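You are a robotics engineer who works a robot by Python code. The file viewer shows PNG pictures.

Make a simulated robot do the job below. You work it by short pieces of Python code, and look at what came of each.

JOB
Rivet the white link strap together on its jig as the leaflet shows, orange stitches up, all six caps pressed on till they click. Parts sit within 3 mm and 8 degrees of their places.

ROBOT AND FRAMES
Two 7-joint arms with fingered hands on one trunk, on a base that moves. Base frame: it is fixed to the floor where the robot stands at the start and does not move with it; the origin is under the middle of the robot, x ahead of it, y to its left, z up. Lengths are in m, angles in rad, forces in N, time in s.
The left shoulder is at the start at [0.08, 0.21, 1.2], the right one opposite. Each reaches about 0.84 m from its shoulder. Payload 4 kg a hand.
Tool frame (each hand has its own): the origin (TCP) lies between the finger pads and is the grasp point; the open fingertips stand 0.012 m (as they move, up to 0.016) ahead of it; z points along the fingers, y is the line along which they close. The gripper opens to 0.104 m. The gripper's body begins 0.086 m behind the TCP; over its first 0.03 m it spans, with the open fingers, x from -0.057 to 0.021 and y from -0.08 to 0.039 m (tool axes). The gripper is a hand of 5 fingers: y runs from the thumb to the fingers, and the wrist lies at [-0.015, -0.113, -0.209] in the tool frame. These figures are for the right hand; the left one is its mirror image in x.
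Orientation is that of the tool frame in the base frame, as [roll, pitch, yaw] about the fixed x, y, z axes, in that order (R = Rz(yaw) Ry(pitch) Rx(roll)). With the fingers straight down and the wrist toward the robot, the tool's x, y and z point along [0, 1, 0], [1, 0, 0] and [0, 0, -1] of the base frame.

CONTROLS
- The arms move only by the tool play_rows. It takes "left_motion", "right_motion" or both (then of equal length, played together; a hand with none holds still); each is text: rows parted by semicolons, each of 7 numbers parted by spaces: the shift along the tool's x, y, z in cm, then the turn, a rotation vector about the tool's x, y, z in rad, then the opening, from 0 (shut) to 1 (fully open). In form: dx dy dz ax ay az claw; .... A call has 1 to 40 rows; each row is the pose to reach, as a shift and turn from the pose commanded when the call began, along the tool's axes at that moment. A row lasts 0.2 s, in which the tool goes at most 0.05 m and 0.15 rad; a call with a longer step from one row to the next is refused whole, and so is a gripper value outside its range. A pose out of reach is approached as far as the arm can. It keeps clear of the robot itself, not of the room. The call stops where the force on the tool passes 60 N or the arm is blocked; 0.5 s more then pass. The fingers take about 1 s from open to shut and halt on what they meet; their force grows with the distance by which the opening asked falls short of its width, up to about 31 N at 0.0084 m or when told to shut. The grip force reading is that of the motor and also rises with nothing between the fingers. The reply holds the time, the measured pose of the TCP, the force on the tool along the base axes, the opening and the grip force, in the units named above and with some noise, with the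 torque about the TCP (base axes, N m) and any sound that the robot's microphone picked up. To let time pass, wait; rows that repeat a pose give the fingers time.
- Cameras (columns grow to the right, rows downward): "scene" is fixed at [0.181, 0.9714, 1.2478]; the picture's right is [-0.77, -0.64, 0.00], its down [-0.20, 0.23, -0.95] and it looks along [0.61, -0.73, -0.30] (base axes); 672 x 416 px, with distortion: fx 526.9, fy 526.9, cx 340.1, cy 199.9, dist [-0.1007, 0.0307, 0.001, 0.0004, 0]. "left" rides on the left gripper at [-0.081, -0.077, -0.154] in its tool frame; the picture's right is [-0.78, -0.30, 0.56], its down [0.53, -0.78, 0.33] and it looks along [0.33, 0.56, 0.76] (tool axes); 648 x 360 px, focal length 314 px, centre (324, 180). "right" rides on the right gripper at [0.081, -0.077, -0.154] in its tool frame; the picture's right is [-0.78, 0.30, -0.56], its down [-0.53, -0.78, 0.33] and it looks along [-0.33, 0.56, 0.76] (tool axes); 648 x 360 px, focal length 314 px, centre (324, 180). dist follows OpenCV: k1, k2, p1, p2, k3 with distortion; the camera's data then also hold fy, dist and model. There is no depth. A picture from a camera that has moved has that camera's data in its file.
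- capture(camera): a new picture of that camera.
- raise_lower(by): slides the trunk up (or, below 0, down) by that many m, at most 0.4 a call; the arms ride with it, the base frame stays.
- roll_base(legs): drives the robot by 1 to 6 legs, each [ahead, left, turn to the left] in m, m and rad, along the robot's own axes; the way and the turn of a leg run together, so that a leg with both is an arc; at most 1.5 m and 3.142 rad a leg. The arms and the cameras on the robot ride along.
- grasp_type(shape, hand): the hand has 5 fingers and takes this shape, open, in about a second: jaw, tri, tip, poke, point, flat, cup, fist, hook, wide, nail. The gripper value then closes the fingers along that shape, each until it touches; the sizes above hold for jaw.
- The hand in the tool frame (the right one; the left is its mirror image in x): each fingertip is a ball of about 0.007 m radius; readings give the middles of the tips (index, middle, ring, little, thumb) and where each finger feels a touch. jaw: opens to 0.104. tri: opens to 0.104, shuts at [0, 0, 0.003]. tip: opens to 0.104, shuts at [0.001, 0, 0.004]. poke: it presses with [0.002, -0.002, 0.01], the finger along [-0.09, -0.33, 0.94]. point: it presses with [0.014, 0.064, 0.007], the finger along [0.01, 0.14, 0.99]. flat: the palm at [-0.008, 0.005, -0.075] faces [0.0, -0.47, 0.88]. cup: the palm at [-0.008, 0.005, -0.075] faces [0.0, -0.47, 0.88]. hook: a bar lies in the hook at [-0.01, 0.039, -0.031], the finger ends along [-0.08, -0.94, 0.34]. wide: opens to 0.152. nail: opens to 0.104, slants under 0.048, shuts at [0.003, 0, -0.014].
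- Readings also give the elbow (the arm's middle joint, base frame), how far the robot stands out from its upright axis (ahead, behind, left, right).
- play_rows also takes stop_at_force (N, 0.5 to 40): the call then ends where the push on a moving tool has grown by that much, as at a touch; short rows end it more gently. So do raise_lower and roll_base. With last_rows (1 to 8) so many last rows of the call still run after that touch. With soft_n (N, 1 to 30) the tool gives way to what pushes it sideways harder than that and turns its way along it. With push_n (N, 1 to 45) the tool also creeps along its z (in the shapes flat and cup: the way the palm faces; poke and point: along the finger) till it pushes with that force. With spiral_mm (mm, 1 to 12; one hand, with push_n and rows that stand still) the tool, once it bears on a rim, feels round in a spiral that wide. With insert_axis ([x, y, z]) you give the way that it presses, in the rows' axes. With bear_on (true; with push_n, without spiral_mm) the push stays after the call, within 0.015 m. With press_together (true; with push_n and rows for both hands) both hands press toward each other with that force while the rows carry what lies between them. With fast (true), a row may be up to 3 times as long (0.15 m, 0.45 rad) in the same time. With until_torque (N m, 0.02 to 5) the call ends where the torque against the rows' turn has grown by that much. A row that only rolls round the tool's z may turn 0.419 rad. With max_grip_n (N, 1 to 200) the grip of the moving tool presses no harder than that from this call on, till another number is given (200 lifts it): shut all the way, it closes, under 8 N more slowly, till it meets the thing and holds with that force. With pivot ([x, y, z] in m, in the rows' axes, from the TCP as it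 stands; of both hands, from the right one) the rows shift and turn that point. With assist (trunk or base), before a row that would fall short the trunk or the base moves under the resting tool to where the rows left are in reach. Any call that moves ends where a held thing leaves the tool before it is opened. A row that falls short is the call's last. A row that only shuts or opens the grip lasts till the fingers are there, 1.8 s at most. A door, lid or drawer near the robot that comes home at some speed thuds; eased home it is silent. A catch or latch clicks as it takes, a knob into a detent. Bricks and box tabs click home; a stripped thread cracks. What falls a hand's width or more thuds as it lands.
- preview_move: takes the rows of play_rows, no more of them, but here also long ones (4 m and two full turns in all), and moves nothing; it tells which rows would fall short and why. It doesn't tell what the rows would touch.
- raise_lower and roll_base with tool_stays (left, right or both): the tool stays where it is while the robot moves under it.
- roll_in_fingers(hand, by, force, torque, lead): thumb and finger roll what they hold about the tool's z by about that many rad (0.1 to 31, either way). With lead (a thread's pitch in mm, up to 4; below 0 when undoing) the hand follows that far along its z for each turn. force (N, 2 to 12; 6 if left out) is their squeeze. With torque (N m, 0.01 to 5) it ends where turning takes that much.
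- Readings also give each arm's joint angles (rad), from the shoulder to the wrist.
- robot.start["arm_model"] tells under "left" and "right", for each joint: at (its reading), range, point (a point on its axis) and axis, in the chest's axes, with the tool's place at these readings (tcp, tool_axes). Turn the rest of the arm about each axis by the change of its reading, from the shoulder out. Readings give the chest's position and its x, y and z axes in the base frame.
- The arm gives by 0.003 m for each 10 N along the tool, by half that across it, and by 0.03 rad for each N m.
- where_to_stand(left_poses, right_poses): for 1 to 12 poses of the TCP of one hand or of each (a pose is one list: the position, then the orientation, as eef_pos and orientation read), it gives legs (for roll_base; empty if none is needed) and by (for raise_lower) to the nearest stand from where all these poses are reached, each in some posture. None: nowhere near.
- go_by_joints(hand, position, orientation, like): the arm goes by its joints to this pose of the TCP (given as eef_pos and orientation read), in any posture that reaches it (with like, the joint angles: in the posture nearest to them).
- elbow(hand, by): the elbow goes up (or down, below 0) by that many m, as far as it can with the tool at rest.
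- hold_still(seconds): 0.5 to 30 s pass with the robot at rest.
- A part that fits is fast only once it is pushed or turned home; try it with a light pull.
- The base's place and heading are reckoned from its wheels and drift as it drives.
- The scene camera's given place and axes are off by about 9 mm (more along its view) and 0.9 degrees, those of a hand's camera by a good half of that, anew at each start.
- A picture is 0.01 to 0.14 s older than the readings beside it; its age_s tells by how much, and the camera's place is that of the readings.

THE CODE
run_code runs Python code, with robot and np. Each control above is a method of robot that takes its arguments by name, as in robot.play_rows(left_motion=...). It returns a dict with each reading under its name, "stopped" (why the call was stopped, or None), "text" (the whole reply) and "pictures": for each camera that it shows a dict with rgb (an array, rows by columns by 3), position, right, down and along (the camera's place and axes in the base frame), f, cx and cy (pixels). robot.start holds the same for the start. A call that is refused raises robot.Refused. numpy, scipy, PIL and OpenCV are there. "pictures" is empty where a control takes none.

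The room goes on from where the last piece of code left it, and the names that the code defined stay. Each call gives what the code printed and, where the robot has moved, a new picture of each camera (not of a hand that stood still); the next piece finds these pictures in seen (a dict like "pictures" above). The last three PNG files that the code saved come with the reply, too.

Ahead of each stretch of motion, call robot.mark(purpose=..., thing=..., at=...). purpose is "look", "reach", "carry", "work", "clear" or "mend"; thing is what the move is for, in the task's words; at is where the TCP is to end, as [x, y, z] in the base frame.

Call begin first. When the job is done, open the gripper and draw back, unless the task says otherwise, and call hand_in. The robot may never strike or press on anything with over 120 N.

Request:
begin()

```text
The code runs in /workdir/runs/start0.
time_s: 0.0
left_eef_pos: [0.3914, 0.4456, 1.1233]
left_orientation: [-3.14, 0.002, 1.571]
left_wrist_force: [-0.2, 0.1, 0.1]
left_wrist_torque: [-0.01, 0.02, 0.01]
left_finger_gap: 0.1037
left_gripper_force: 0.0
left_shape: jaw
left_fingertips: [[-0.0061, 0.0579, 0.0029], [0.0109, 0.0586, 0.0039], [0.0285, 0.0603, 0.0002], [0.0433, 0.057, -0.0186], [-0.0007, -0.059, 0.0021]]
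left_joint angles: [1.297, 1.162, -0.468, 1.792, 1.134, -2.014, -0.021]
left_elbow: [0.1426, 0.4725, 1.0633]
right_eef_pos: [0.4932, -0.0013, 1.1241]
right_orientation: [-3.139, 0.002, 1.571]
right_wrist_force: [0.0, -0.4, 0.3]
right_wrist_torque: [0.01, 0.0, -0.01]
right_finger_gap: 0.1035
right_gripper_force: 0.1
right_shape: jaw
right_fingertips: [[0.0062, 0.0579, 0.0031], [-0.0119, 0.0589, 0.004], [-0.0284, 0.0593, -0.0006], [-0.0434, 0.0561, -0.0187], [-0.0003, -0.0591, 0.002]]
right_joint angles: [0.112, 1.456, -0.932, 1.648, 0.759, -2.014, 1.08]
right_elbow: [0.3721, -0.258, 1.1534]
trunk travel left (down, up): [-0.575, 0.265]
robot x, y, heading: [0.0011, 0.0019, -0.001]
stands out: [0.57, 0.27, 0.539, 0.324]
chest position: [0.002, 0.0018, 1.2003]
chest axes: [[1.0, 0.0, -0.0025], [0.0, 1.0, -0.0013], [0.0025, 0.0013, 1.0]]
at 0 s; pictures: scene, right, left
```

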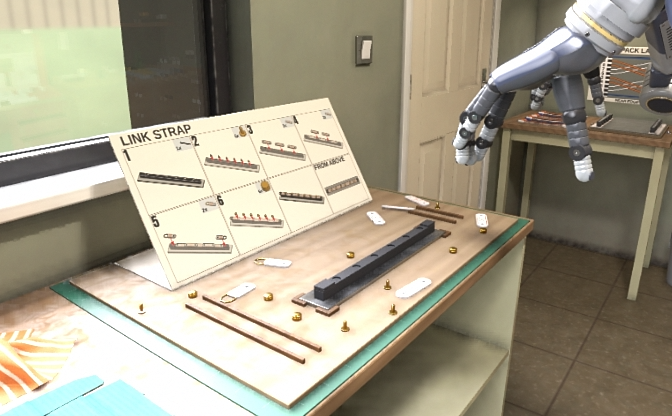

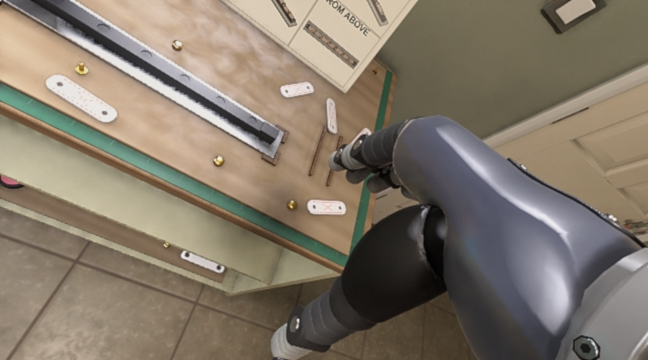

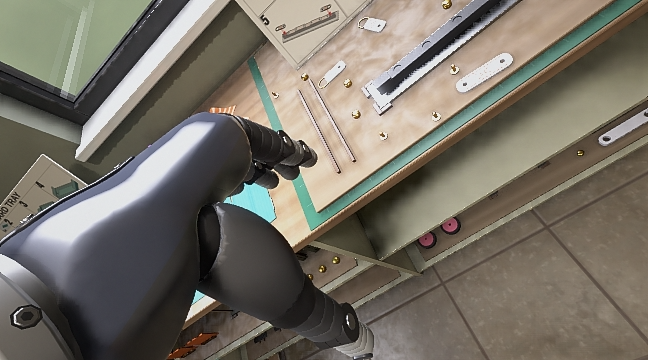

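```python
from PIL import Image
import cv2, os
print(robot.start.keys())
P=robot.start['pictures']
for k,v in P.items():
    print(k,{a:(b if a!='rgb' else b.shape) for a,b in v.items()})
def crop(p,box,s,name):
    rgb=p['rgb'] if isinstance(p,dict) else p
    im=Image.fromarray(np.asarray(rgb).astype(np.uint8)).crop(box)
    im=im.resize((int(im.width*s),int(im.height*s)),Image.BICUBIC); im.save(name); return im
crop(P['scene'],(100,90,380,295),5,'a.png')
crop(P['scene'],(120,180,540,400),3.5,'b.png')
print(robot.start['arm_model'])
print(os.getcwd())
```

```text
dict_keys(['stopped', 'text', 'time_s', 'left_eef_pos', 'left_orientation', 'left_wrist_force', 'left_wrist_torque', 'left_finger_gap', 'left_gripper_force', 'left_shape', 'left_fingertips', 'left_joint angles', 'left_elbow', 'right_eef_pos', 'right_orientation', 'right_wrist_force', 'right_wrist_torque', 'right_finger_gap', 'right_gripper_force', 'right_shape', 'right_fingertips', 'right_joint angles', 'right_elbow', 'trunk travel left (down, up)', 'robot x, y, heading', 'stands out', 'chest position', 'chest axes', 'pictures', 'arm_model'])
scene {'position': array([0.181 , 0.9714, 1.2478]), 'right': array([-0.7669, -0.6418,  0.    ]), 'down': array([-0.1957,  0.2339, -0.9524]), 'along': array([ 0.6112, -0.7303, -0.305 ]), 'f': 526.9, 'cx': 340.1, 'cy': 199.9, 'fy': 526.9, 'dist': array([-0.1007,  0.0307,  0.001 ,  0.0004,  0.    ]), 'model': 'radial', 'age_s': 0.117, 'rgb': (416, 672, 3)}
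right {'position': array([0.418 , 0.0788, 1.2793]), 'right': array([ 0.2975, -0.7756,  0.5566]), 'down': array([-0.778 , -0.5349, -0.3294]), 'along': array([ 0.5533, -0.335 , -0.7627]), 'f': 314.2, 'cx': 324.0, 'cy': 180.0, 'age_s': 0.09, 'rgb': (360, 648, 3)}
left {'position': array([0.3168, 0.3631, 1.2778]), 'right': array([-0.2954, -0.7767, -0.5562]), 'down': array([-0.7782,  0.5334, -0.3316]), 'along': array([ 0.5542,  0.3349, -0.762 ]), 'f': 314.2, 'cx': 324.0, 'cy': 180.0, 'age_s': 0.119, 'rgb': (360, 648, 3)}
{'left': {'at': [1.29678, 1.16221, -0.46845, 1.79315, 1.13446, -2.01324, -0.02112], 'range': [[-1.8675, 1.8675], [-1.15192, 2.16421], [-2.56563, 2.56563], [0.03491, 2.56563], [-2.86234, 2.86234], [-2.00713, 2.00713], [-3.00197, 3.00197]], 'point': [[0.0769, 0.2084, 0.0706], [0.0771, 0.2085, 0.0006], [0.0995, 0.288, -0.0351], [0.1413, 0.4693, -0.1345], [0.1783, 0.4528, -0.0452], [0.2722, 0.4564, 0.1358], [0.3146, 0.4565, 0.08]], 'axis': [[-0.0025, -0.0013, 1.0], [0.9627, -0.2706, 0.002], [-0.2493, -0.8839, 0.3956], [0.8115, -0.4136, -0.4128], [-0.4605, -0.0178, -0.8875], [0.017, -0.9998, 0.0112], [-0.6048, -0.0013, 0.7964]], 'slides': [False, False, False, False, False, False, False], 'tcp': [0.3865, 0.4417, -0.073], 'tool_axes': [[-0.0001, 1.0, 0.0015], [1.0, 0.0001, 0.0037], [0.0037, 0.0015, -1.0]]}, 'right': {'at': [0.11083, 1.45578, -0.93235, 1.64829, 0.75852, -2.01463, 1.08088], 'range': [[-1.8675, 1.8675], [-1.15192, 2.16421], [-2.56563, 2.56563], [0.03491, 2.56563], [-2.86234, 2.86234], [-2.00713, 2.00713], [-3.00197, 3.00197]], 'point': [[0.0769, -0.2116, 0.07], [0.0771, -0.2115, 0.0], [0.1659, -0.2214, -0.0101], [0.3702, -0.2603, -0.0456], [0.3578, -0.1829, 0.0134], [0.3738, -0.0205, 0.1358], [0.4162, -0.0204, 0.0801]], 'axis': [[0.0025, 0.0013, -1.0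], [-0.1106, -0.9939, -0.0016], [0.9876, -0.1098, -0.1124], [0.0237, -0.6035, 0.797], [0.0785, 0.7959, 0.6003], [0.7027, -0.4713, 0.533], [0.6049, 0.0014, -0.7963]], 'slides': [False, False, False, False, False, False, False], 'tcp': [0.4881, -0.0052, -0.0729], 'tool_axes': [[-0.0003, 1.0, 0.0016], [1.0, 0.0003, 0.0039], [0.0039, 0.0016, -1.0]]}}
/workdir/runs/start0
at 0 s; pictures: a.png, b.png
```

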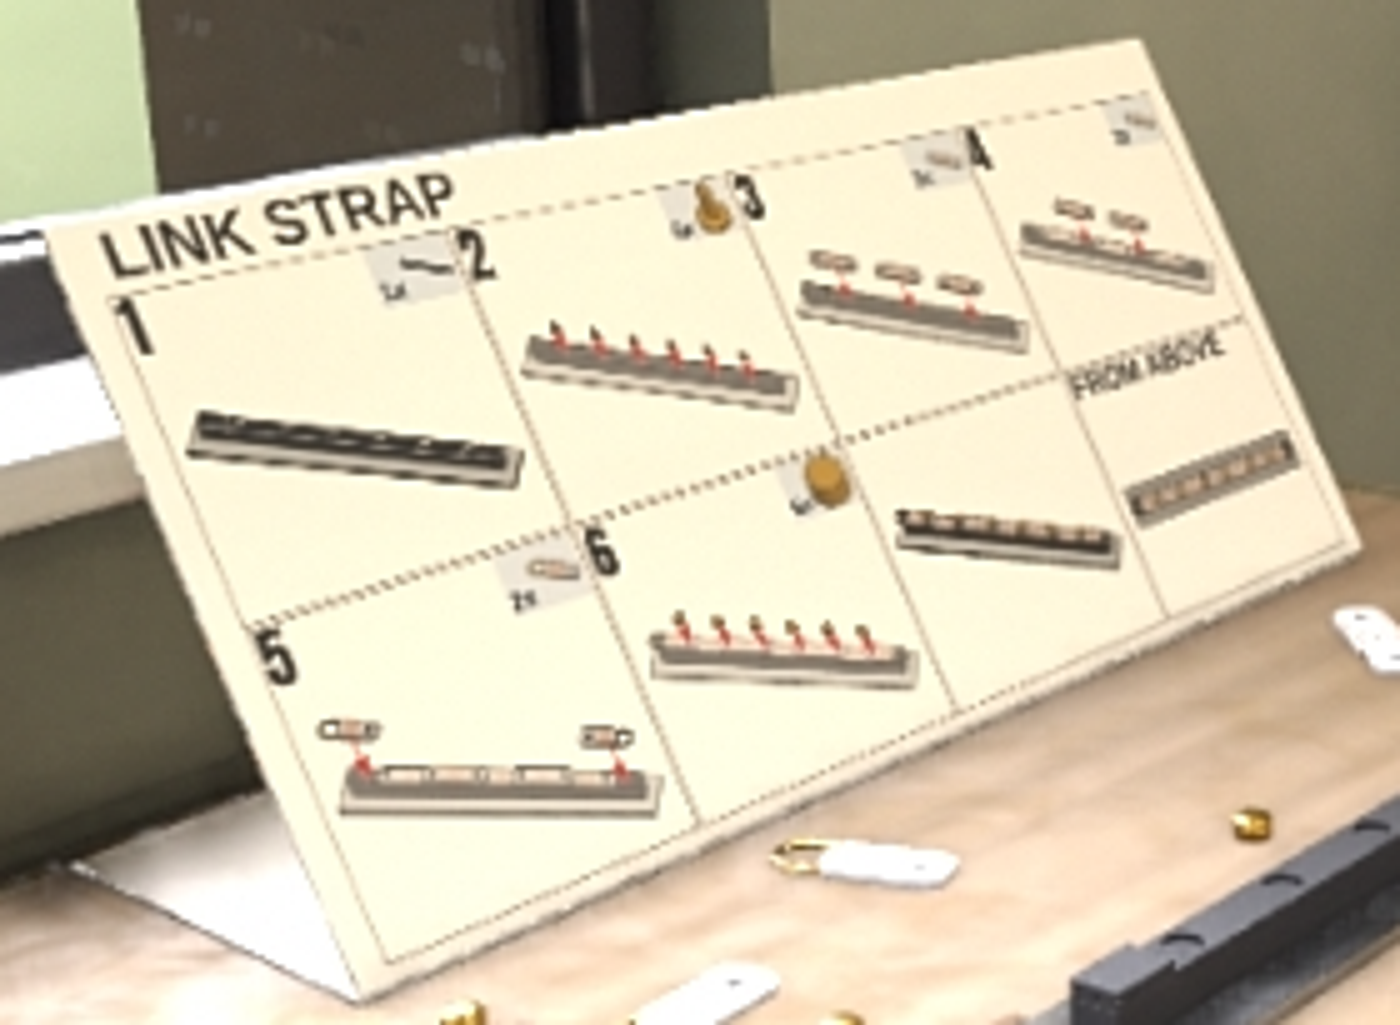

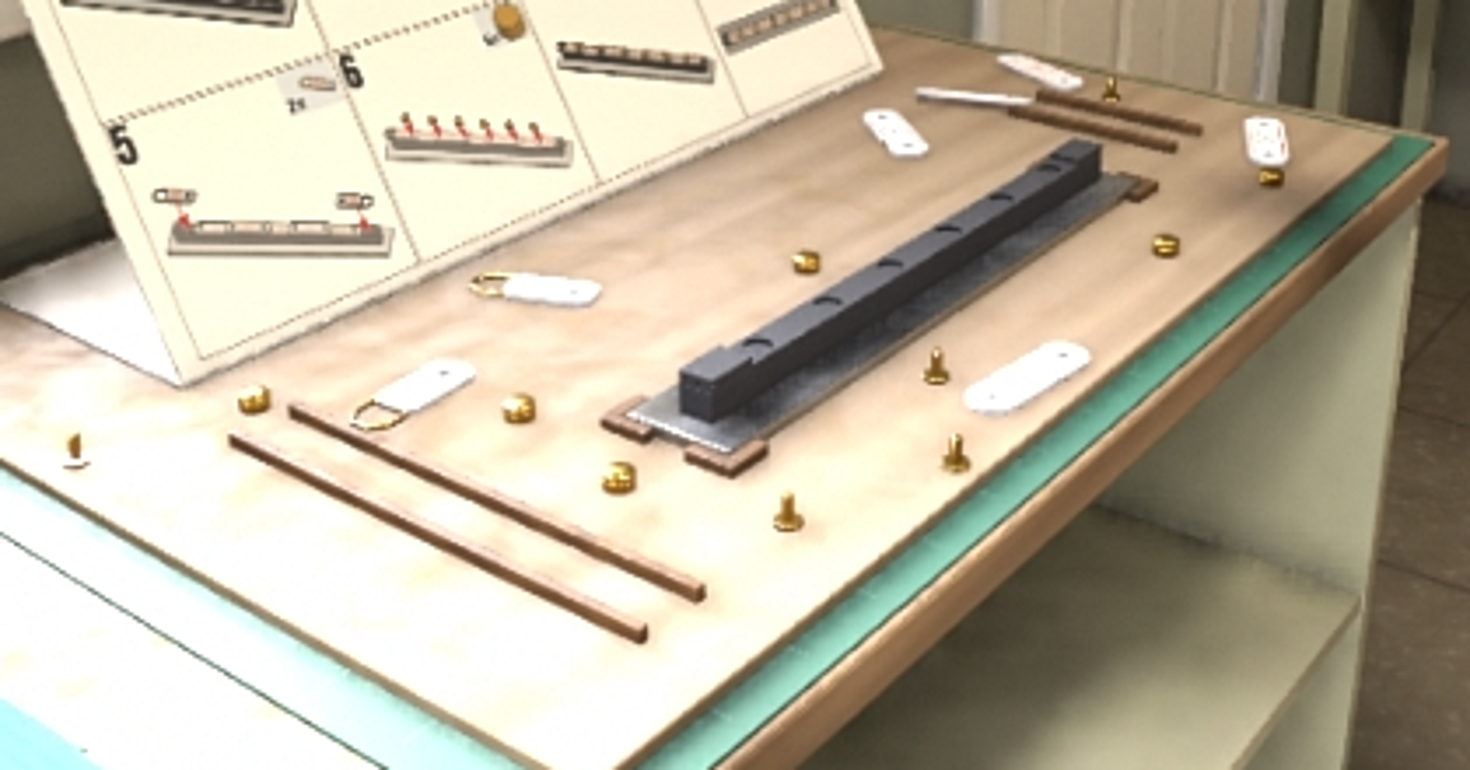

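```python
def cap(cam,n=6):
    ims=[];
    for i in range(n):
        r=robot.capture(camera=cam)
        p=r['pictures'][cam]; ims.append(p['rgb'].astype(np.float32))
    p=dict(p); p['rgb']=np.clip(np.mean(ims,0),0,255); 
    return p
S0=cap('scene',8); R0=cap('right',8); L0=cap('left',8)
crop(R0,(0,0,420,240),3.6,'a.png')
crop(L0,(230,0,560,200),4.5,'b.png')
crop(S0,(340,175,540,275),7,'c.png')
print(robot.capture(camera='scene')['text'])
```

```text
taken
at 0 s; pictures: a.png, b.png, c.png
```

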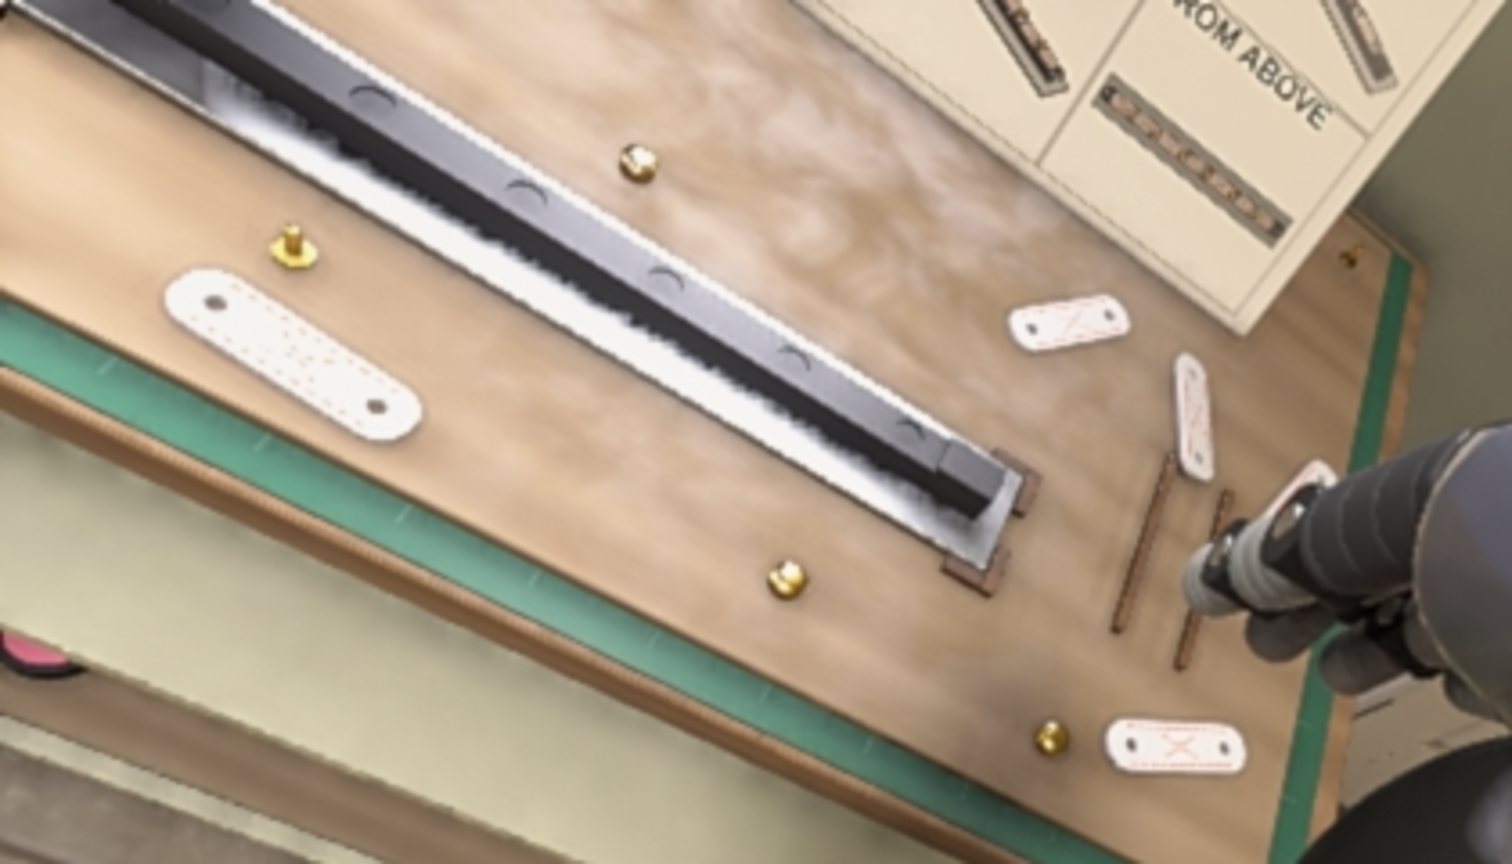

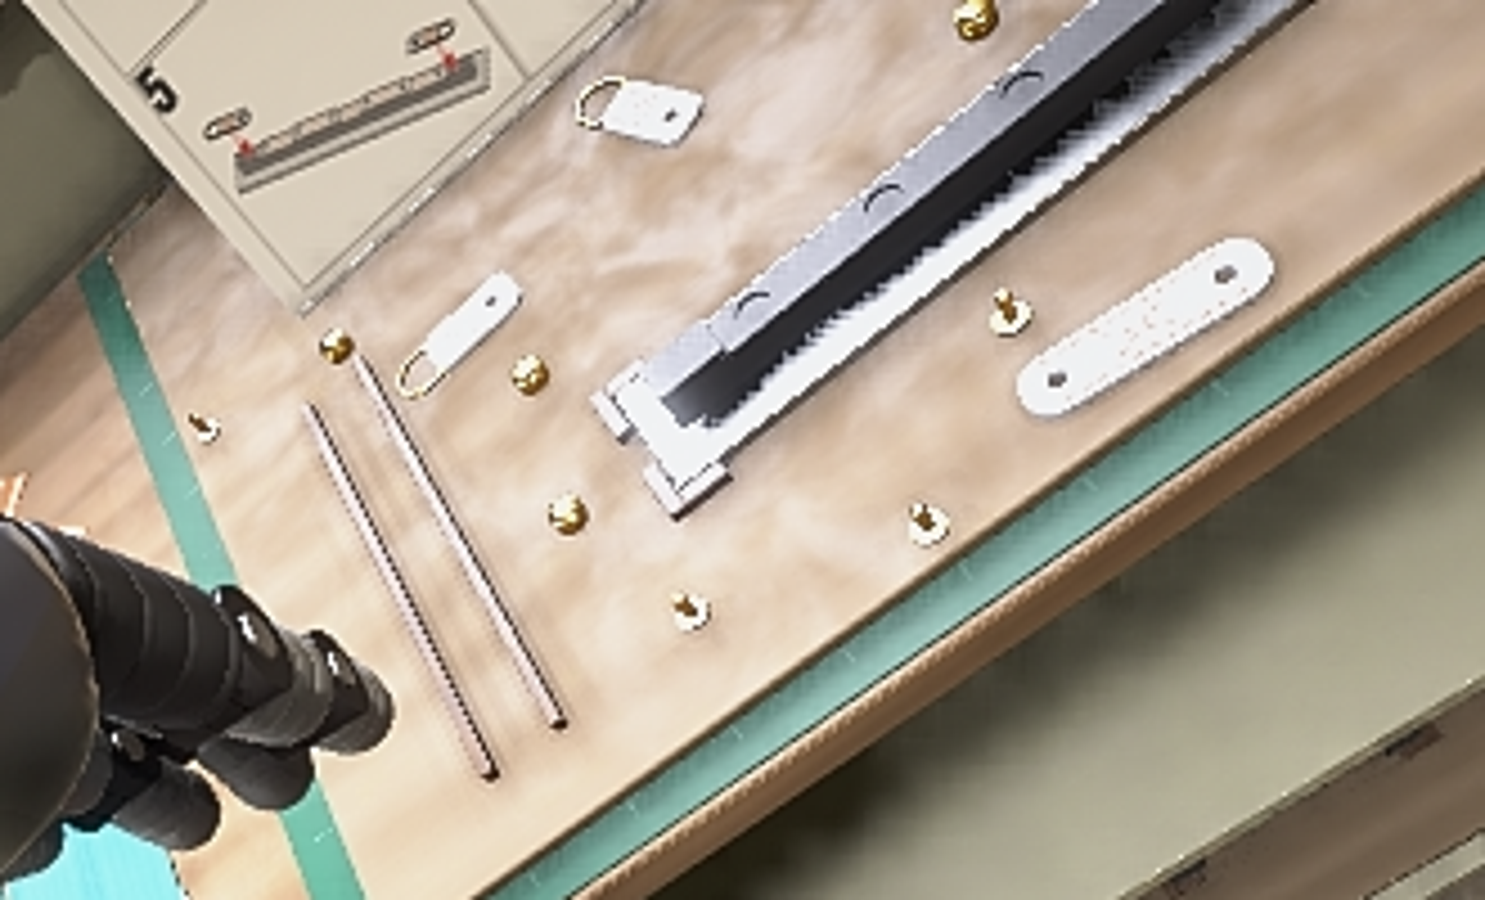

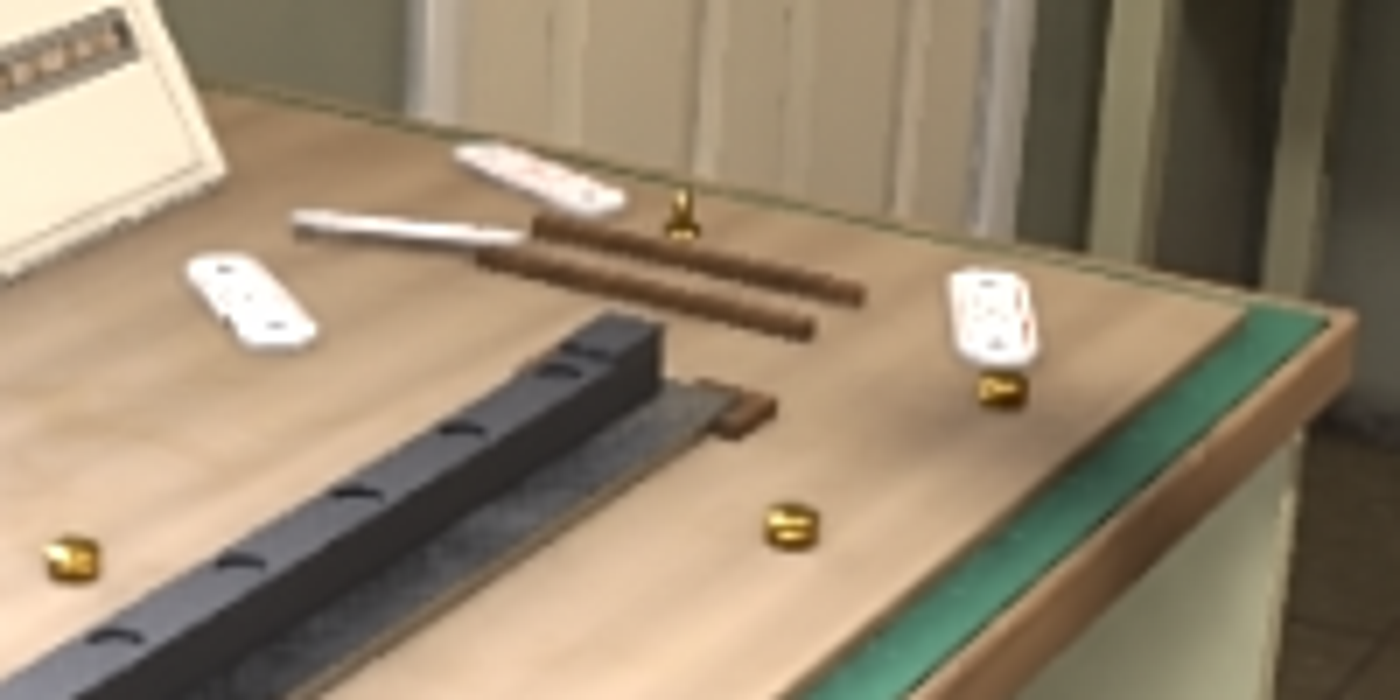

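```python
from scipy.spatial.transform import Rotation as Rot
from scipy.optimize import least_squares
np.set_printoptions(precision=4,suppress=True,linewidth=160)
def camR(p): return np.array([p['right'],p['down'],p['along']]).T
def ray(p,uv):
    x=(uv[0]-p['cx'])/p['f']; y=(uv[1]-p['cy'])/p.get('fy',p['f'])
    if 'dist' in p:
        K=np.array([[p['f'],0,p['cx']],[0,p['fy'],p['cy']],[0,0,1]])
        x,y=cv2.undistortPoints(np.array([[uv]],float),K,np.array(p['dist']))[0,0]
    d=camR(p)@np.array([x,y,1]); return np.array(p['position']),d/np.linalg.norm(d)
def proj(p,X):
    X=np.atleast_2d(X); c=(X-p['position'])@camR(p)
    x=c[:,0]/c[:,2]; y=c[:,1]/c[:,2]
    if 'dist' in p:
        k1,k2,p1,p2,k3=p['dist']; r2=x*x+y*y; f=1+k1*r2+k2*r2**2+k3*r2**3
        x,y=x*f+2*p1*x*y+p2*(r2+2*x*x), y*f+p1*(r2+2*y*y)+2*p2*x*y
    return np.c_[x*p['f']+p['cx'],y*p.get('fy',p['f'])+p['cy']]
def tri(obs):
    A=np.zeros((3,3));b=np.zeros(3)
    for p,uv in obs:
        o,d=ray(p,uv); M=np.eye(3)-np.outer(d,d); A+=M;b+=M@o
    X=np.linalg.solve(A,b)
    return X,[ (proj(p,X)[0]-uv).round(1) for p,uv in obs]
def onz(p,uv,z):
    o,d=ray(p,uv); return o+d*(z-o[2])/d[2]
a=lambda u,v:(u/3.6-.5,v/3.6-.5)
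b=lambda u,v:(230+u/4.5-.5,v/4.5-.5)
c=lambda u,v:(340+u/7-.5,175+v/7-.5)
s=lambda u,v:(120+u/3.5-.5,180+v/3.5-.5)
F={
'capM':[(R0,a(638,162)),(L0,b(975,18)),(S0,s(806,262))],
'capR1':[(R0,a(787,579)),(S0,c(791,525))],
'capR2':[(R0,a(1050,738)),(S0,c(1001,388))],
'capL1':[(L0,b(567,514)),(S0,s(618,477))],
'capL2':[(L0,b(529,374)),(S0,s(518,408))],
'capL3':[(L0,b(336,346)),(S0,s(253,399))],
'postA':[(R0,a(293,252)),(L0,b(1010,316)),(S0,s(936,376))],
'postB':[(L0,b(928,526)),(S0,s(955,464))],
'postC':[(L0,b(690,611)),(S0,s(787,522))],
'postD':[(L0,b(205,429)),(S0,s(76,462))],
'l1h1':[(R0,a(215,302)),(L0,b(1056,379)),(S0,s(993,398))],
'l1h2':[(R0,a(376,406)),(L0,b(1226,274)),(S0,s(1063,355))],
'l2h1':[(R0,a(1032,329)),(S0,c(277,325))],
'l2h2':[(R0,a(1109,316)),(S0,c(226,269))],
'l3h1':[(R0,a(1131,744)),(S0,c(995,344))],
'l3h2':[(R0,a(1225,748)),(S0,c(989,284))],
'j1':[(L0,b(755,304)),(S0,s(759,346))],
'j2':[(L0,b(884,198)),(S0,s(826,303)),(R0,a(372,100))],
'j6':[(R0,a(910,432)),(S0,c(559,374))],
}
for k,o in F.items():
    X,e=tri(o); print(k,X,e)
```

```text
capM [0.8008 0.2116 0.8273] [array([-0.4,  0.5]), array([4. , 3.9]), array([-3.6, -4.1])]
capR1 [0.6532 0.0572 0.8241] [array([-2.2,  5.7]), array([-3.9, -2.6])]
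capR2 [ 0.6528 -0.08    0.8271] [array([-2.1,  6. ]), array([-4.1, -2.4])]
capL1 [0.721  0.4478 0.8222] [array([4.2, 4.3]), array([-4.6, -5.5])]
capL2 [0.8028 0.4332 0.8234] [array([3.8, 3.9]), array([-3.8, -5.2])]
capL3 [0.9106 0.5121 0.8227] [array([3.4, 3.3]), array([-3.2, -5.1])]
postA [0.6701 0.2714 0.8211] [array([-0.7,  0.8]), array([5.3, 4.7]), array([-5.4, -4.9])]
postB [0.6136 0.336  0.819 ] [array([5.6, 5.6]), array([-5.8, -5.2])]
postC [0.6428 0.4236 0.8185] [array([5.1, 5.3]), array([-5.9, -6. ])]
postD [0.9316 0.6001 0.8188] [array([3.9, 3.6]), array([-3.8, -6.4])]
l1h1 [0.6349 0.2739 0.8215] [array([-1. ,  1.5]), array([5.5, 4.8]), array([-6.1, -5.1])]
l1h2 [0.6309 0.2148 0.8231] [array([-1.3,  1.8]), array([5.8, 4.3]), array([-6. , -4.5])]
l2h1 [0.8611 0.023  0.8283] [array([-1.4,  3.1]), array([-1.9, -2. ])]
l2h2 [ 0.9065 -0.01    0.8291] [array([-1.3,  2.8]), array([-1.6, -1.9])]
l3h1 [ 0.6741 -0.1201  0.8261] [array([-2. ,  5.8]), array([-4. , -2.4])]
l3h2 [ 0.7003 -0.169   0.8287] [array([-2.1,  5.8]), array([-4. , -2.5])]
j1 [0.7274 0.3405 0.8465] [array([4.7, 4.9]), array([-4.4, -5.2])]
j2 [0.7304 0.2827 0.848 ] [array([4.4, 4.7]), array([-4.1, -4.7]), array([-0.1,  0.4])]
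j6 [0.7382 0.0487 0.8491] [array([-2. ,  4.8]), array([-3. , -2.6])]
at 0 s; pictures: none, as the robot has not moved
```

```python
def corr(p,e):
    q=dict(p); R=camR(p); R2=R@Rot.from_rotvec(e[3:6]).as_matrix()
    q['position']=np.array(p['position'])+R@e[:3]; q['right'],q['down'],q['along']=R2.T
    return q
cams=[S0,R0,L0]; keys=list(F)
X0=np.array([tri(F[k])[0] for k in keys])
def res(v):
    E=v[:18].reshape(3,6); X=v[18:].reshape(-1,3); C={id(p):corr(p,e) for p,e in zip(cams,E)}
    r=[]
    for k,x in zip(keys,X):
        for p,uv in F[k]: r+=list((proj(C[id(p)],x)[0]-uv)/0.4)
    r+=list(E[0,:3]/0.006)+list(E[0,3:]/0.009)
    for i in (1,2): r+=list(E[i,:3]/0.003)+list(E[i,3:]/0.005)
    for grp in (['capM','capR1','capR2','capL1','capL2','capL3'],['postA','postB','postC','postD'],['l1h1','l1h2','l2h1','l2h2','l3h1','l3h2'],['j1','j2','j6']):
        z=np.array([X[keys.index(k),2] for k in grp]); r+=list((z-z.mean())/0.0005)
    return np.array(r)
so=least_squares(res,np.r_[np.zeros(18),X0.ravel()])
E0=so.x[:18].reshape(3,6); print(E0, so.cost)
for k,x in zip(keys,so.x[18:].reshape(-1,3)): print(k,x)
Sc,Rc,Lc=[corr(p,e) for p,e in zip(cams,E0)]
def ortho(p,x0,x1,y0,y1,z,res=0.0005):
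    xs=np.arange(x1,x0,-res); ys=np.arange(y1,y0,-res)
    Xg,Yg=np.meshgrid(xs,ys,indexing='ij'); Pn=np.c_[Xg.ravel(),Yg.ravel(),np.full(Xg.size,z)]
    uv=proj(p,Pn).astype(np.float32).reshape(*Xg.shape,2)
    return np.clip(cv2.remap(np.asarray(p['rgb'],np.float32),uv[...,0],uv[...,1],cv2.INTER_CUBIC),0,255).astype(np.uint8)
def grid(im,x1,y1,res,step=0.05,col=(0,0,255)):
    im=np.ascontiguousarray(im); h,w=im.shape[:2]
    for x in np.arange(np.floor(x1/step)*step,x1-h*res,-step):
        r=int(round((x1-x)/res)); cv2.line(im,(0,r),(12,r),col,1); cv2.putText(im,'%.3f'%x,(14,r+4),0,0.4,col,1)
    for y in np.arange(np.floor(y1/step)*step,y1-w*res,-step):
        cc=int(round((y1-y)/res)); cv2.line(im,(cc,0),(cc,12),col,1); cv2.putText(im,'%.3f'%y,(cc-18,24),0,0.4,col,1)
    return im
for nm,p in (('a',Rc),('b',Lc),('c',Sc)):
    Image.fromarray(grid(ortho(p,0.5,1.2,-0.35,0.75,0.823,0.0008),1.2,0.75,0.0008)).save(nm+'.png')
```

```text
[[-0.0105 -0.0076  0.0075 -0.0069 -0.0113 -0.002 ]
 [ 0.0023  0.0007 -0.0009  0.      0.0036  0.0068]
 [ 0.0011  0.0045  0.0011 -0.0094  0.0055 -0.0081]] 19.52062233524754
capM [0.8189 0.2128 0.8141]
capR1 [0.6719 0.0556 0.8142]
capR2 [ 0.6737 -0.0876  0.8142]
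capL1 [0.7308 0.4547 0.8143]
capL2 [0.8145 0.4406 0.8143]
capL3 [0.9212 0.5218 0.8142]
postA [0.6822 0.2742 0.811 ]
postB [0.624  0.3398 0.811 ]
postC [0.6518 0.4292 0.8111]
postD [0.9392 0.6108 0.811 ]
l1h1 [0.6458 0.2767 0.8126]
l1h2 [0.6427 0.2162 0.8129]
l2h1 [0.8909 0.0168 0.8129]
l2h2 [ 0.9392 -0.0185  0.8128]
l3h1 [ 0.6963 -0.1298  0.8126]
l3h2 [ 0.7255 -0.183   0.8127]
j1 [0.7405 0.3453 0.837 ]
j2 [0.7446 0.2861 0.8373]
j6 [0.7613 0.0455 0.8372]
at 0 s; pictures: a.png, b.png, c.png
```

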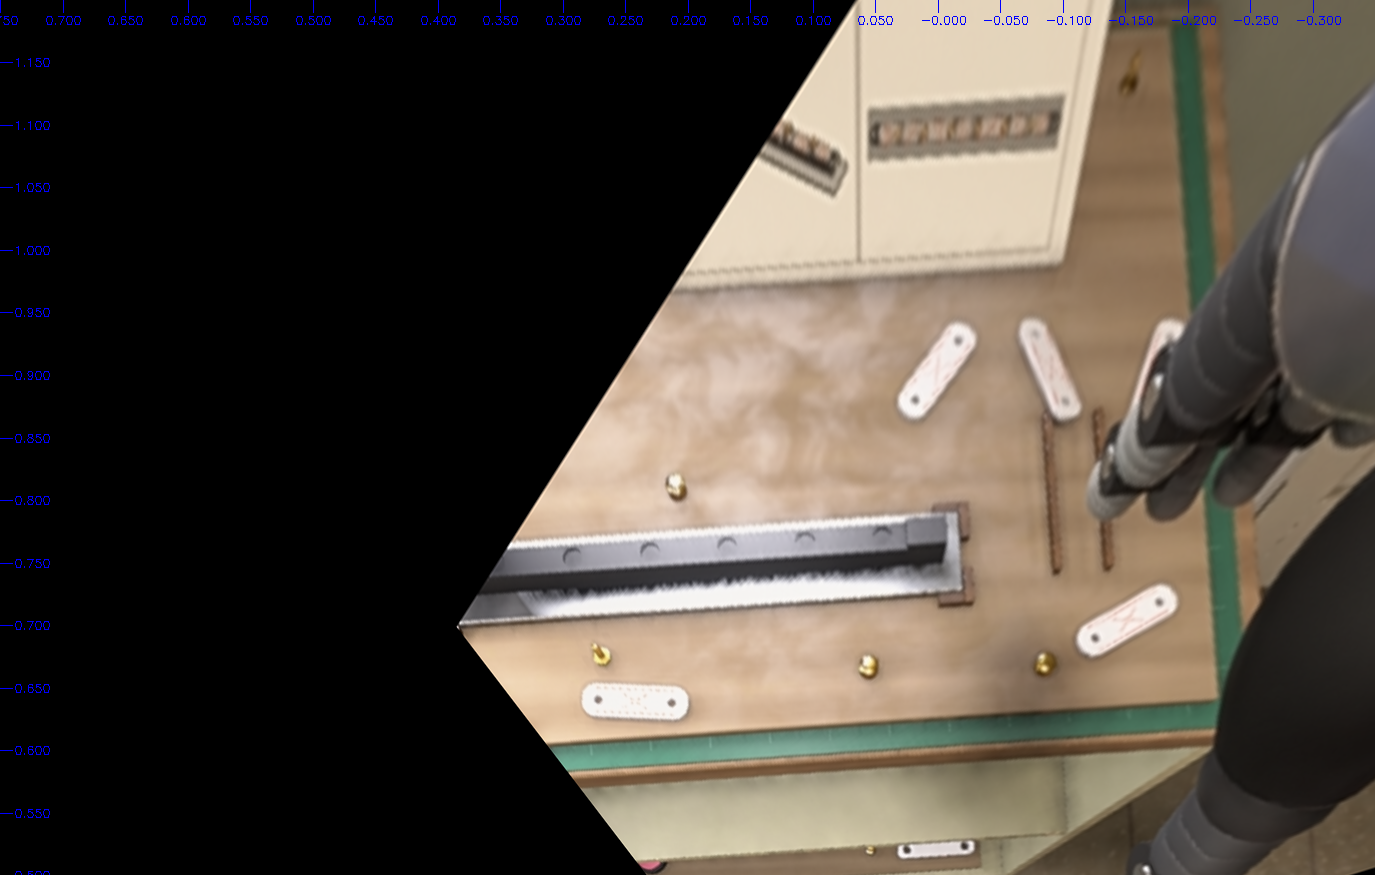

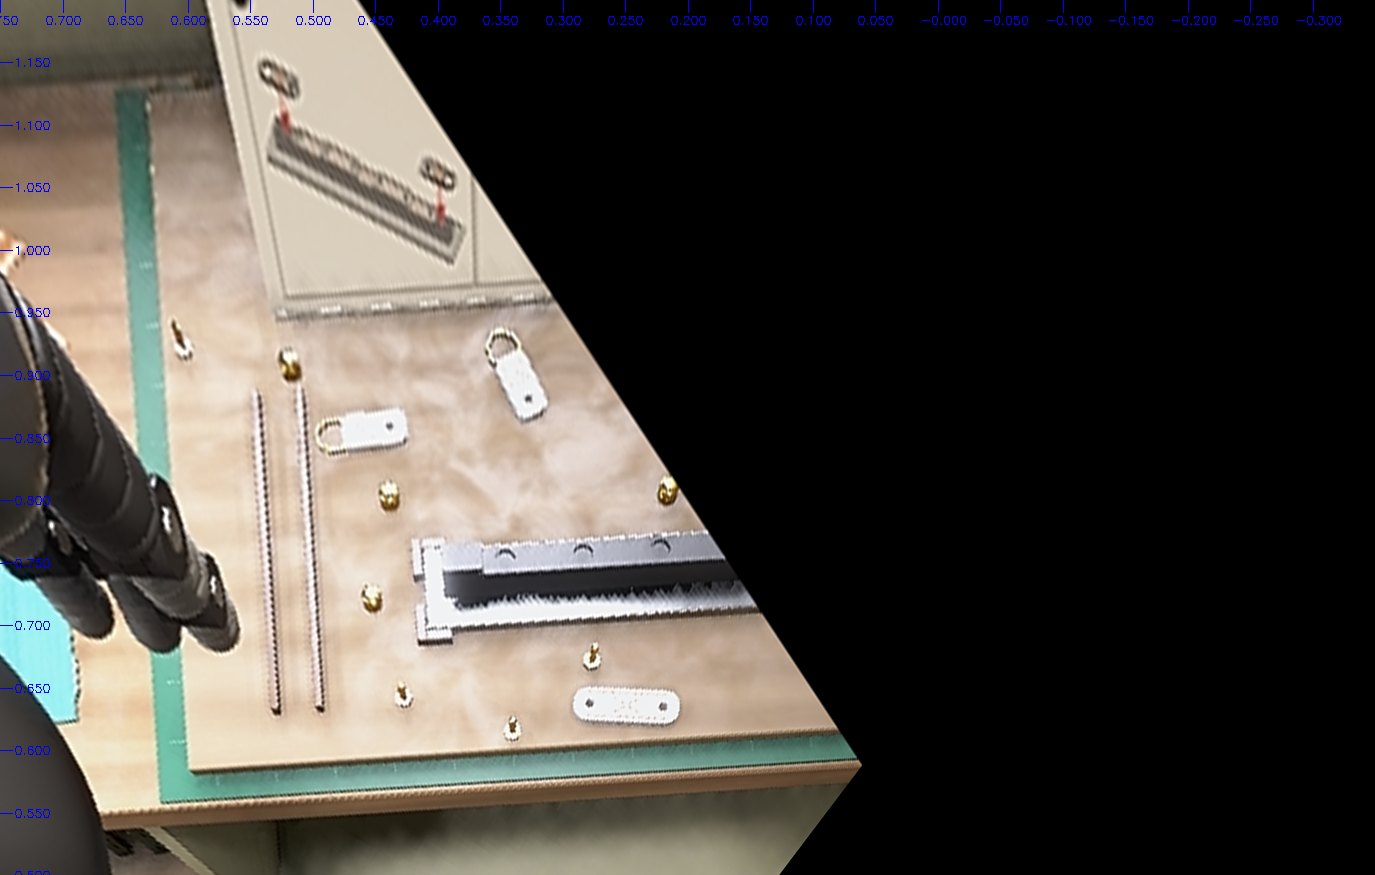

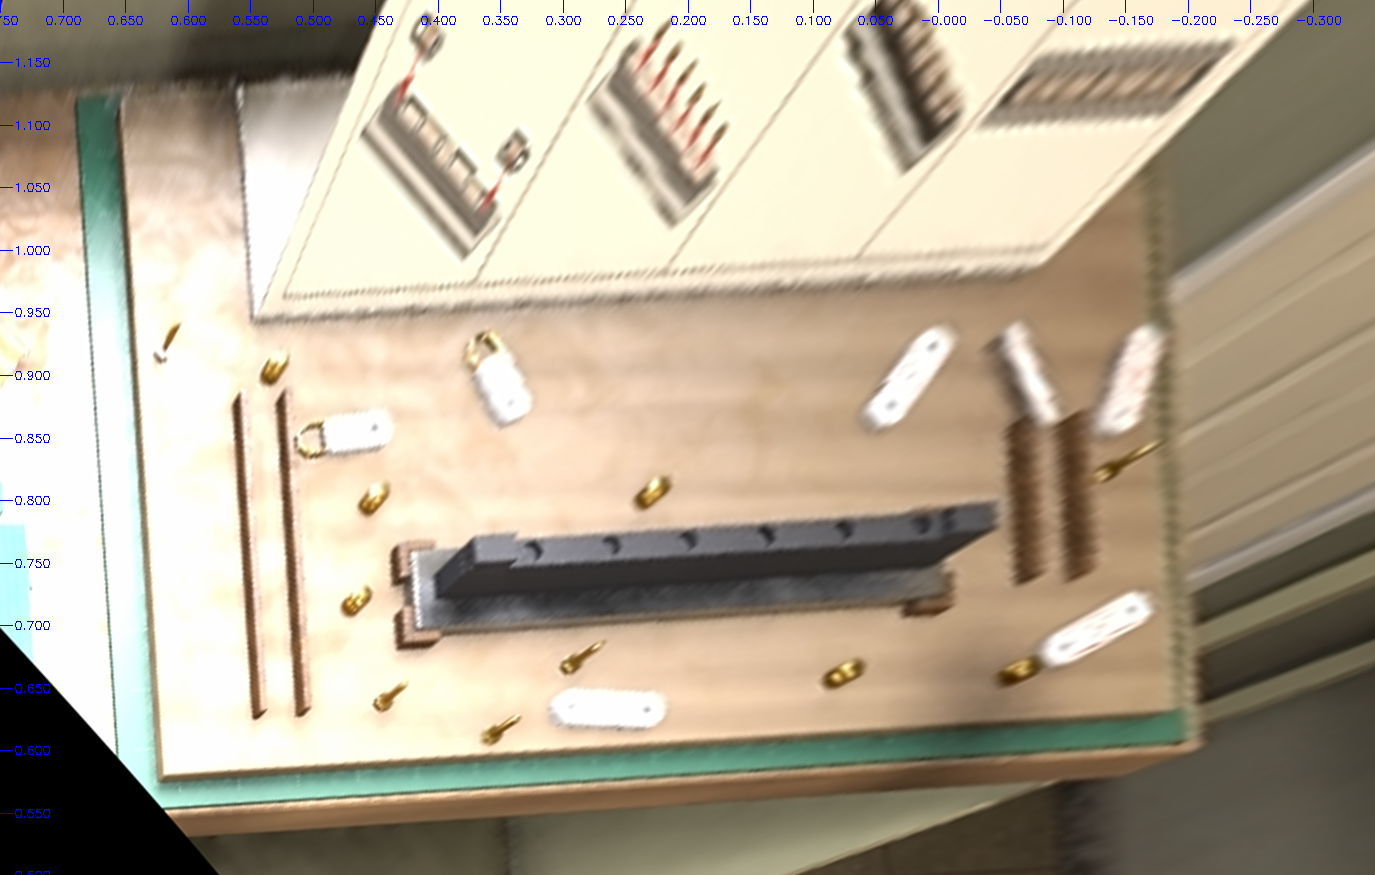

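```python
def Rdown(deg):
    t=np.radians(deg); y=np.array([np.cos(t),np.sin(t),0]); z=np.array([0,0,-1.]); return np.c_[np.cross(y,z),y,z]
def rpy(R): return Rot.from_matrix(R).as_euler('xyz')
def pose(p,deg): return [float(v) for v in list(p)+list(rpy(Rdown(deg)))]
print(onz(Rc,a(1348,258),0.811), onz(Sc,c(681,234),0.811))
for d in (-20,0,20,45,90):
    r=robot.where_to_stand(right_poses=[pose([1.154,-0.159,0.815],d)])
    print(d,{k:v for k,v in r.items() if k not in('pictures',)} if isinstance(r,dict) else r)
r=robot.where_to_stand(right_poses=[pose([0.915,0,0.8],54),pose([0.91,-0.18,0.8],75),pose([0.71,-0.157,0.8],29),pose([0.76,0.045,0.83],4)],left_poses=[pose([0.94,0.61,0.8],0),pose([0.624,0.34,0.8],0),pose([0.74,0.345,0.83],4)])
print(r)
crop(R0,(345,40,405,110),14,'a.png')
```

```text
[ 1.1528 -0.1578  0.811 ] [ 0.8388 -0.1625  0.811 ]
-20 {'stopped': None, 'text': 'legs: [[0.3, -0.075, 0.0], [0.0, 0.0, 1.047]]\nby: -0.1', 'legs': [[0.3, -0.075, 0.0], [0.0, 0.0, 1.047]], 'by': -0.1}
0 {'stopped': None, 'text': 'legs: [[0.3, -0.15, 0.0], [0.0, 0.0, 1.047]]\nby: -0.1', 'legs': [[0.3, -0.15, 0.0], [0.0, 0.0, 1.047]], 'by': -0.1}
20 {'stopped': None, 'text': 'legs: [[0.45, -0.525, 0.0], [0.0, 0.0, 1.571]]\nby: -0.1', 'legs': [[0.45, -0.525, 0.0], [0.0, 0.0, 1.571]], 'by': -0.1}
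45 {'stopped': None, 'text': 'legs: [[0.6, -0.6, 0.0], [0.0, 0.0, 1.047]]\nby: -0.1', 'legs': [[0.6, -0.6, 0.0], [0.0, 0.0, 1.047]], 'by': -0.1}
90 {'stopped': None, 'text': 'legs: [[0.675, -0.6, 0.0], [0.0, 0.0, 1.047]]\nby: -0.1', 'legs': [[0.675, -0.6, 0.0], [0.0, 0.0, 1.047]], 'by': -0.1}
{'stopped': None, 'text': 'legs: [[0.3, 0.15, 0.0], [0.0, 0.0, 0.262]]\nby: -0.2', 'legs': [[0.3, 0.15, 0.0], [0.0, 0.0, 0.262]], 'by': -0.2, 'pictures': {}}
at 0 s; pictures: scene, a.png
```

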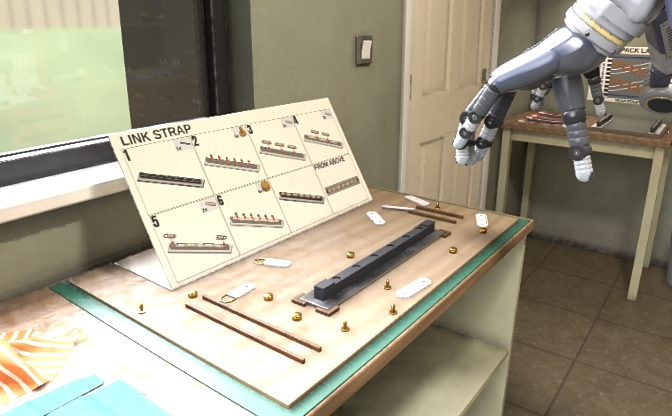

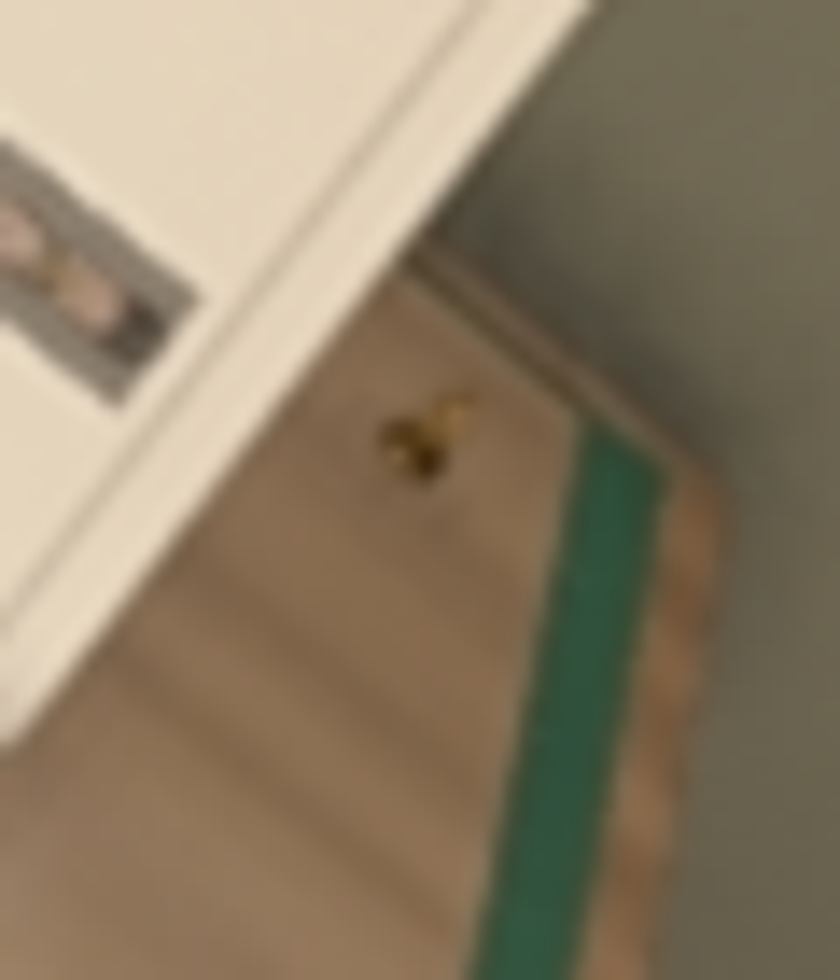

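```python
ZT=0.8105
bl=onz(Sc,(171.5,289.5),ZT); br=onz(Rc,a(1240,337),ZT); print(bl,onz(Lc,b(305,318),ZT),br,onz(Sc,(372,199.5),ZT))
ed=(br-bl)/np.linalg.norm(br-bl); nb=np.array([-ed[1],ed[0],0]); print(ed,nb)
def f(v):
    up=nb*v[0]+np.array([0,0,v[1]])
    return np.r_[proj(Sc,bl+up)[0]-(108.8,135),proj(Sc,br+up)[0]-(328,97.5)]
so=least_squares(f,[0.1,0.25]); print(so.x,so.fun); LUP=nb*so.x[0]+np.array([0,0,so.x[1]]); print(bl+LUP,br+LUP)
print('back corner',onz(Rc,(345+715/14,40+475/14),ZT-0.006))
AM=robot.start['arm_model']
def fk(hand,q):
    m=AM[hand]; R=np.eye(3); t=np.zeros(3); pts=[]
    for i in range(7):
        ax=np.array(m['axis'][i]); ax/=np.linalg.norm(ax); p=np.array(m['point'][i])
        pts.append(R@p+t)
        Ri=Rot.from_rotvec(ax*(q[i]-m['at'][i])).as_matrix()
        t=t+R@(p-Ri@p); R=R@Ri
    return R@np.array(m['tcp'])+t, R@np.array(m['tool_axes']).T, np.array(pts)
def iks(hand,base,zc,p,Rt,n=12,seed=0):
    Rb=Rot.from_euler('z',base[2]).as_matrix(); o=np.array([base[0],base[1],zc])
    pc=Rb.T@(np.array(p)-o); Rc_=Rb.T@Rt; lo,hi=np.array(AM[hand]['range']).T
    rg=np.random.default_rng(seed); out=[]
    def f(q):
        P_,R_,_=fk(hand,q); return np.r_[(P_-pc)*5,Rot.from_matrix(R_.T@Rc_).as_rotvec()]
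    for k in range(n):
        q0=np.clip(np.array(AM[hand]['at'])+(rg.normal(size=7)*0.6 if k else 0),lo+0.02,hi-0.02)
        s_=least_squares(f,q0,bounds=(lo,hi),max_nfev=60)
        if s_.cost<1e-6:
            el=Rb@fk(hand,s_.x)[2][3]+o
            out.append((round(float(np.min(np.minimum(s_.x-lo,hi-s_.x))),2),s_.x.round(2),el.round(3)))
    return sorted(out,key=lambda t:-t[0])
for hd in (30,45):
  for d in (10,25):
    o=iks('right',(0.305,-0.09,np.radians(hd)),1.12,[1.153,-0.158,0.825],Rdown(d),5); print(hd,d,len(o),o[:2])
```

```text
[0.9684 0.5335 0.8105] [0.9604 0.5328 0.8105] [ 1.0036 -0.1019  0.8105] [ 1.0095 -0.1112  0.8105]
[ 0.0553 -0.9985  0.    ] [0.9985 0.0553 0.    ]
[0.1467 0.2638] [-0.0562 -0.0416  0.057   0.0708]
[1.115  0.5416 1.0743] [ 1.1501 -0.0938  1.0743]
back corner [ 1.2274 -0.232   0.8045]
30 10 1 [(0.43, array([ 0.62,  1.26, -0.84,  0.47,  0.74, -0.94,  0.08]), array([ 0.756, -0.278,  1.016]))]
30 25 1 [(0.29, array([ 0.61,  1.3 , -0.78,  0.33,  0.97, -0.93, -0.37]), array([ 0.761, -0.274,  1.028]))]
45 10 3 [(0.73, array([ 0.88,  1.04, -0.21,  0.77,  0.26, -1.15, -0.13]), array([ 0.756, -0.212,  0.95 ])), (0.73, array([ 1.06,  1.12, -0.75,  0.77,  0.63, -1.07,  0.05]), array([ 0.759, -0.269,  0.976]))]
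45 25 1 [(0.62, array([ 1.14,  1.24, -1.05,  0.66,  1.13, -0.97, -0.28]), array([ 0.767, -0.297,  1.014]))]
at 0 s; pictures: none, as the robot has not moved
```

```python
crop(R0,(530,0,620,45),10,'a.png'); crop(S0,(345,25,385,75),14,'b.png')
print(tri([(Rc,(574,9)),(Sc,(364.5,50))]))
import pickle
ST={'r':robot.start}
CMD={}
def meas(h,r=None):
    r=r or ST['r']; return np.array(r[h+'_eef_pos']),Rot.from_euler('xyz',r[h+'_orientation']).as_matrix()
CLAW={'left':1.0,'right':1.0}
for h in ('left','right'): CMD[h]=meas(h)
def show(r,hs=('left','right'),tips=False):
    print('t',r['time_s'],'stopped',r['stopped'], {k:r[k] for k in r if 'sound' in k or 'touch' in k})
    for h in hs:
        p,R=meas(h,r); print(' ',h,p,'dir %.2f'%np.degrees(np.arctan2(R[1,1],R[0,1])),'z',R[:,2].round(3),'F',r[h+'_wrist_force'],'gap',r[h+'_finger_gap'],'g',r[h+'_gripper_force'],'q',np.round(r[h+'_joint angles'],2),'el',r[h+'_elbow'])
        if tips: print('   ',r[h+'_fingertips'])
def fmt(base,way):
    p0,R0_=base; out=[]
    for p,R,cl in way:
        d=R0_.T@(np.array(p)-p0)*100; rv=Rot.from_matrix(R0_.T@R).as_rotvec()
        out.append(' '.join('%.4f'%v for v in list(d)+list(rv)+[min(1,max(0,cl))]))
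    return '; '.join(out)
from scipy.special import comb
def path(h,p1,R1=None,cl=None,via=(),n=None,vmax=0.04,wmax=0.125,start=None,cl_by=0.8,rot_by=1.0):
    """smooth Bezier path from the commanded pose; eased in and out"""
    p0,Ra=start or CMD[h]; R1=Ra if R1 is None else R1; c0=CLAW[h]; cl=c0 if cl is None else cl
    C=np.array([p0]+[np.array(v,float) for v in via]+[np.array(p1,float)]); m=len(C)-1
    u=np.linspace(0,1,400); B=sum(comb(m,i)*np.outer(u**i*(1-u)**(m-i),C[i]) for i in range(m+1))
    sl=np.r_[0,np.cumsum(np.linalg.norm(np.diff(B,axis=0),axis=1))]; Ltot=sl[-1]
    rv=Rot.from_matrix(Ra.T@R1).as_rotvec(); ang=np.linalg.norm(rv)
    if n is None: n=int(max(2,np.ceil(Ltot*1.35/vmax),np.ceil(ang*1.35/wmax/rot_by)))
    ease=lambda t:0.35*t+0.65*(3*t*t-2*t**3)
    way=[]
    for k in range(1,n+1):
        t=k/n; s_=ease(t)
        p=np.array([np.interp(s_*Ltot,sl,B[:,j]) for j in range(3)]) if Ltot>1e-9 else C[-1]
        way.append((p,Ra@Rot.from_rotvec(rv*ease(min(1,t/rot_by))).as_matrix(),c0+(cl-c0)*min(1,t/cl_by)))
    return way
def play(left=None,right=None,quiet=False,tips=False,**kw):
    W={'left':left,'right':right}; hs=[h for h in W if W[h]]
    n=max(len(W[h]) for h in hs); args={}
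    for h in hs:
        w=list(W[h])+[W[h][-1]]*(n-len(W[h])); args[h+'_motion']=fmt(CMD[h],w)
    r=robot.play_rows(**args,**kw); ST['r']=r
    for h in hs:
        CLAW[h]=W[h][-1][2]
        CMD[h]=meas(h) if (r['stopped'] or 'push_n' in kw) else (np.array(W[h][-1][0]),W[h][-1][1])
    if not quiet: show(r,hs,tips)
    return r
def preview(left=None,right=None):
    args={h+'_motion':fmt(CMD[h],w) for h,w in (('left',left),('right',right)) if w}
    return robot.preview_move(**args)['text']
def sync(r):
    ST['r']=r
    for h in ('left','right'): CMD[h]=meas(h)
    return r
```

```text
(array([ 1.2554, -0.3859,  1.1876]), [array([ 0.3, -0.3]), array([0. , 0.3])])
at 0 s; pictures: a.png, b.png
```

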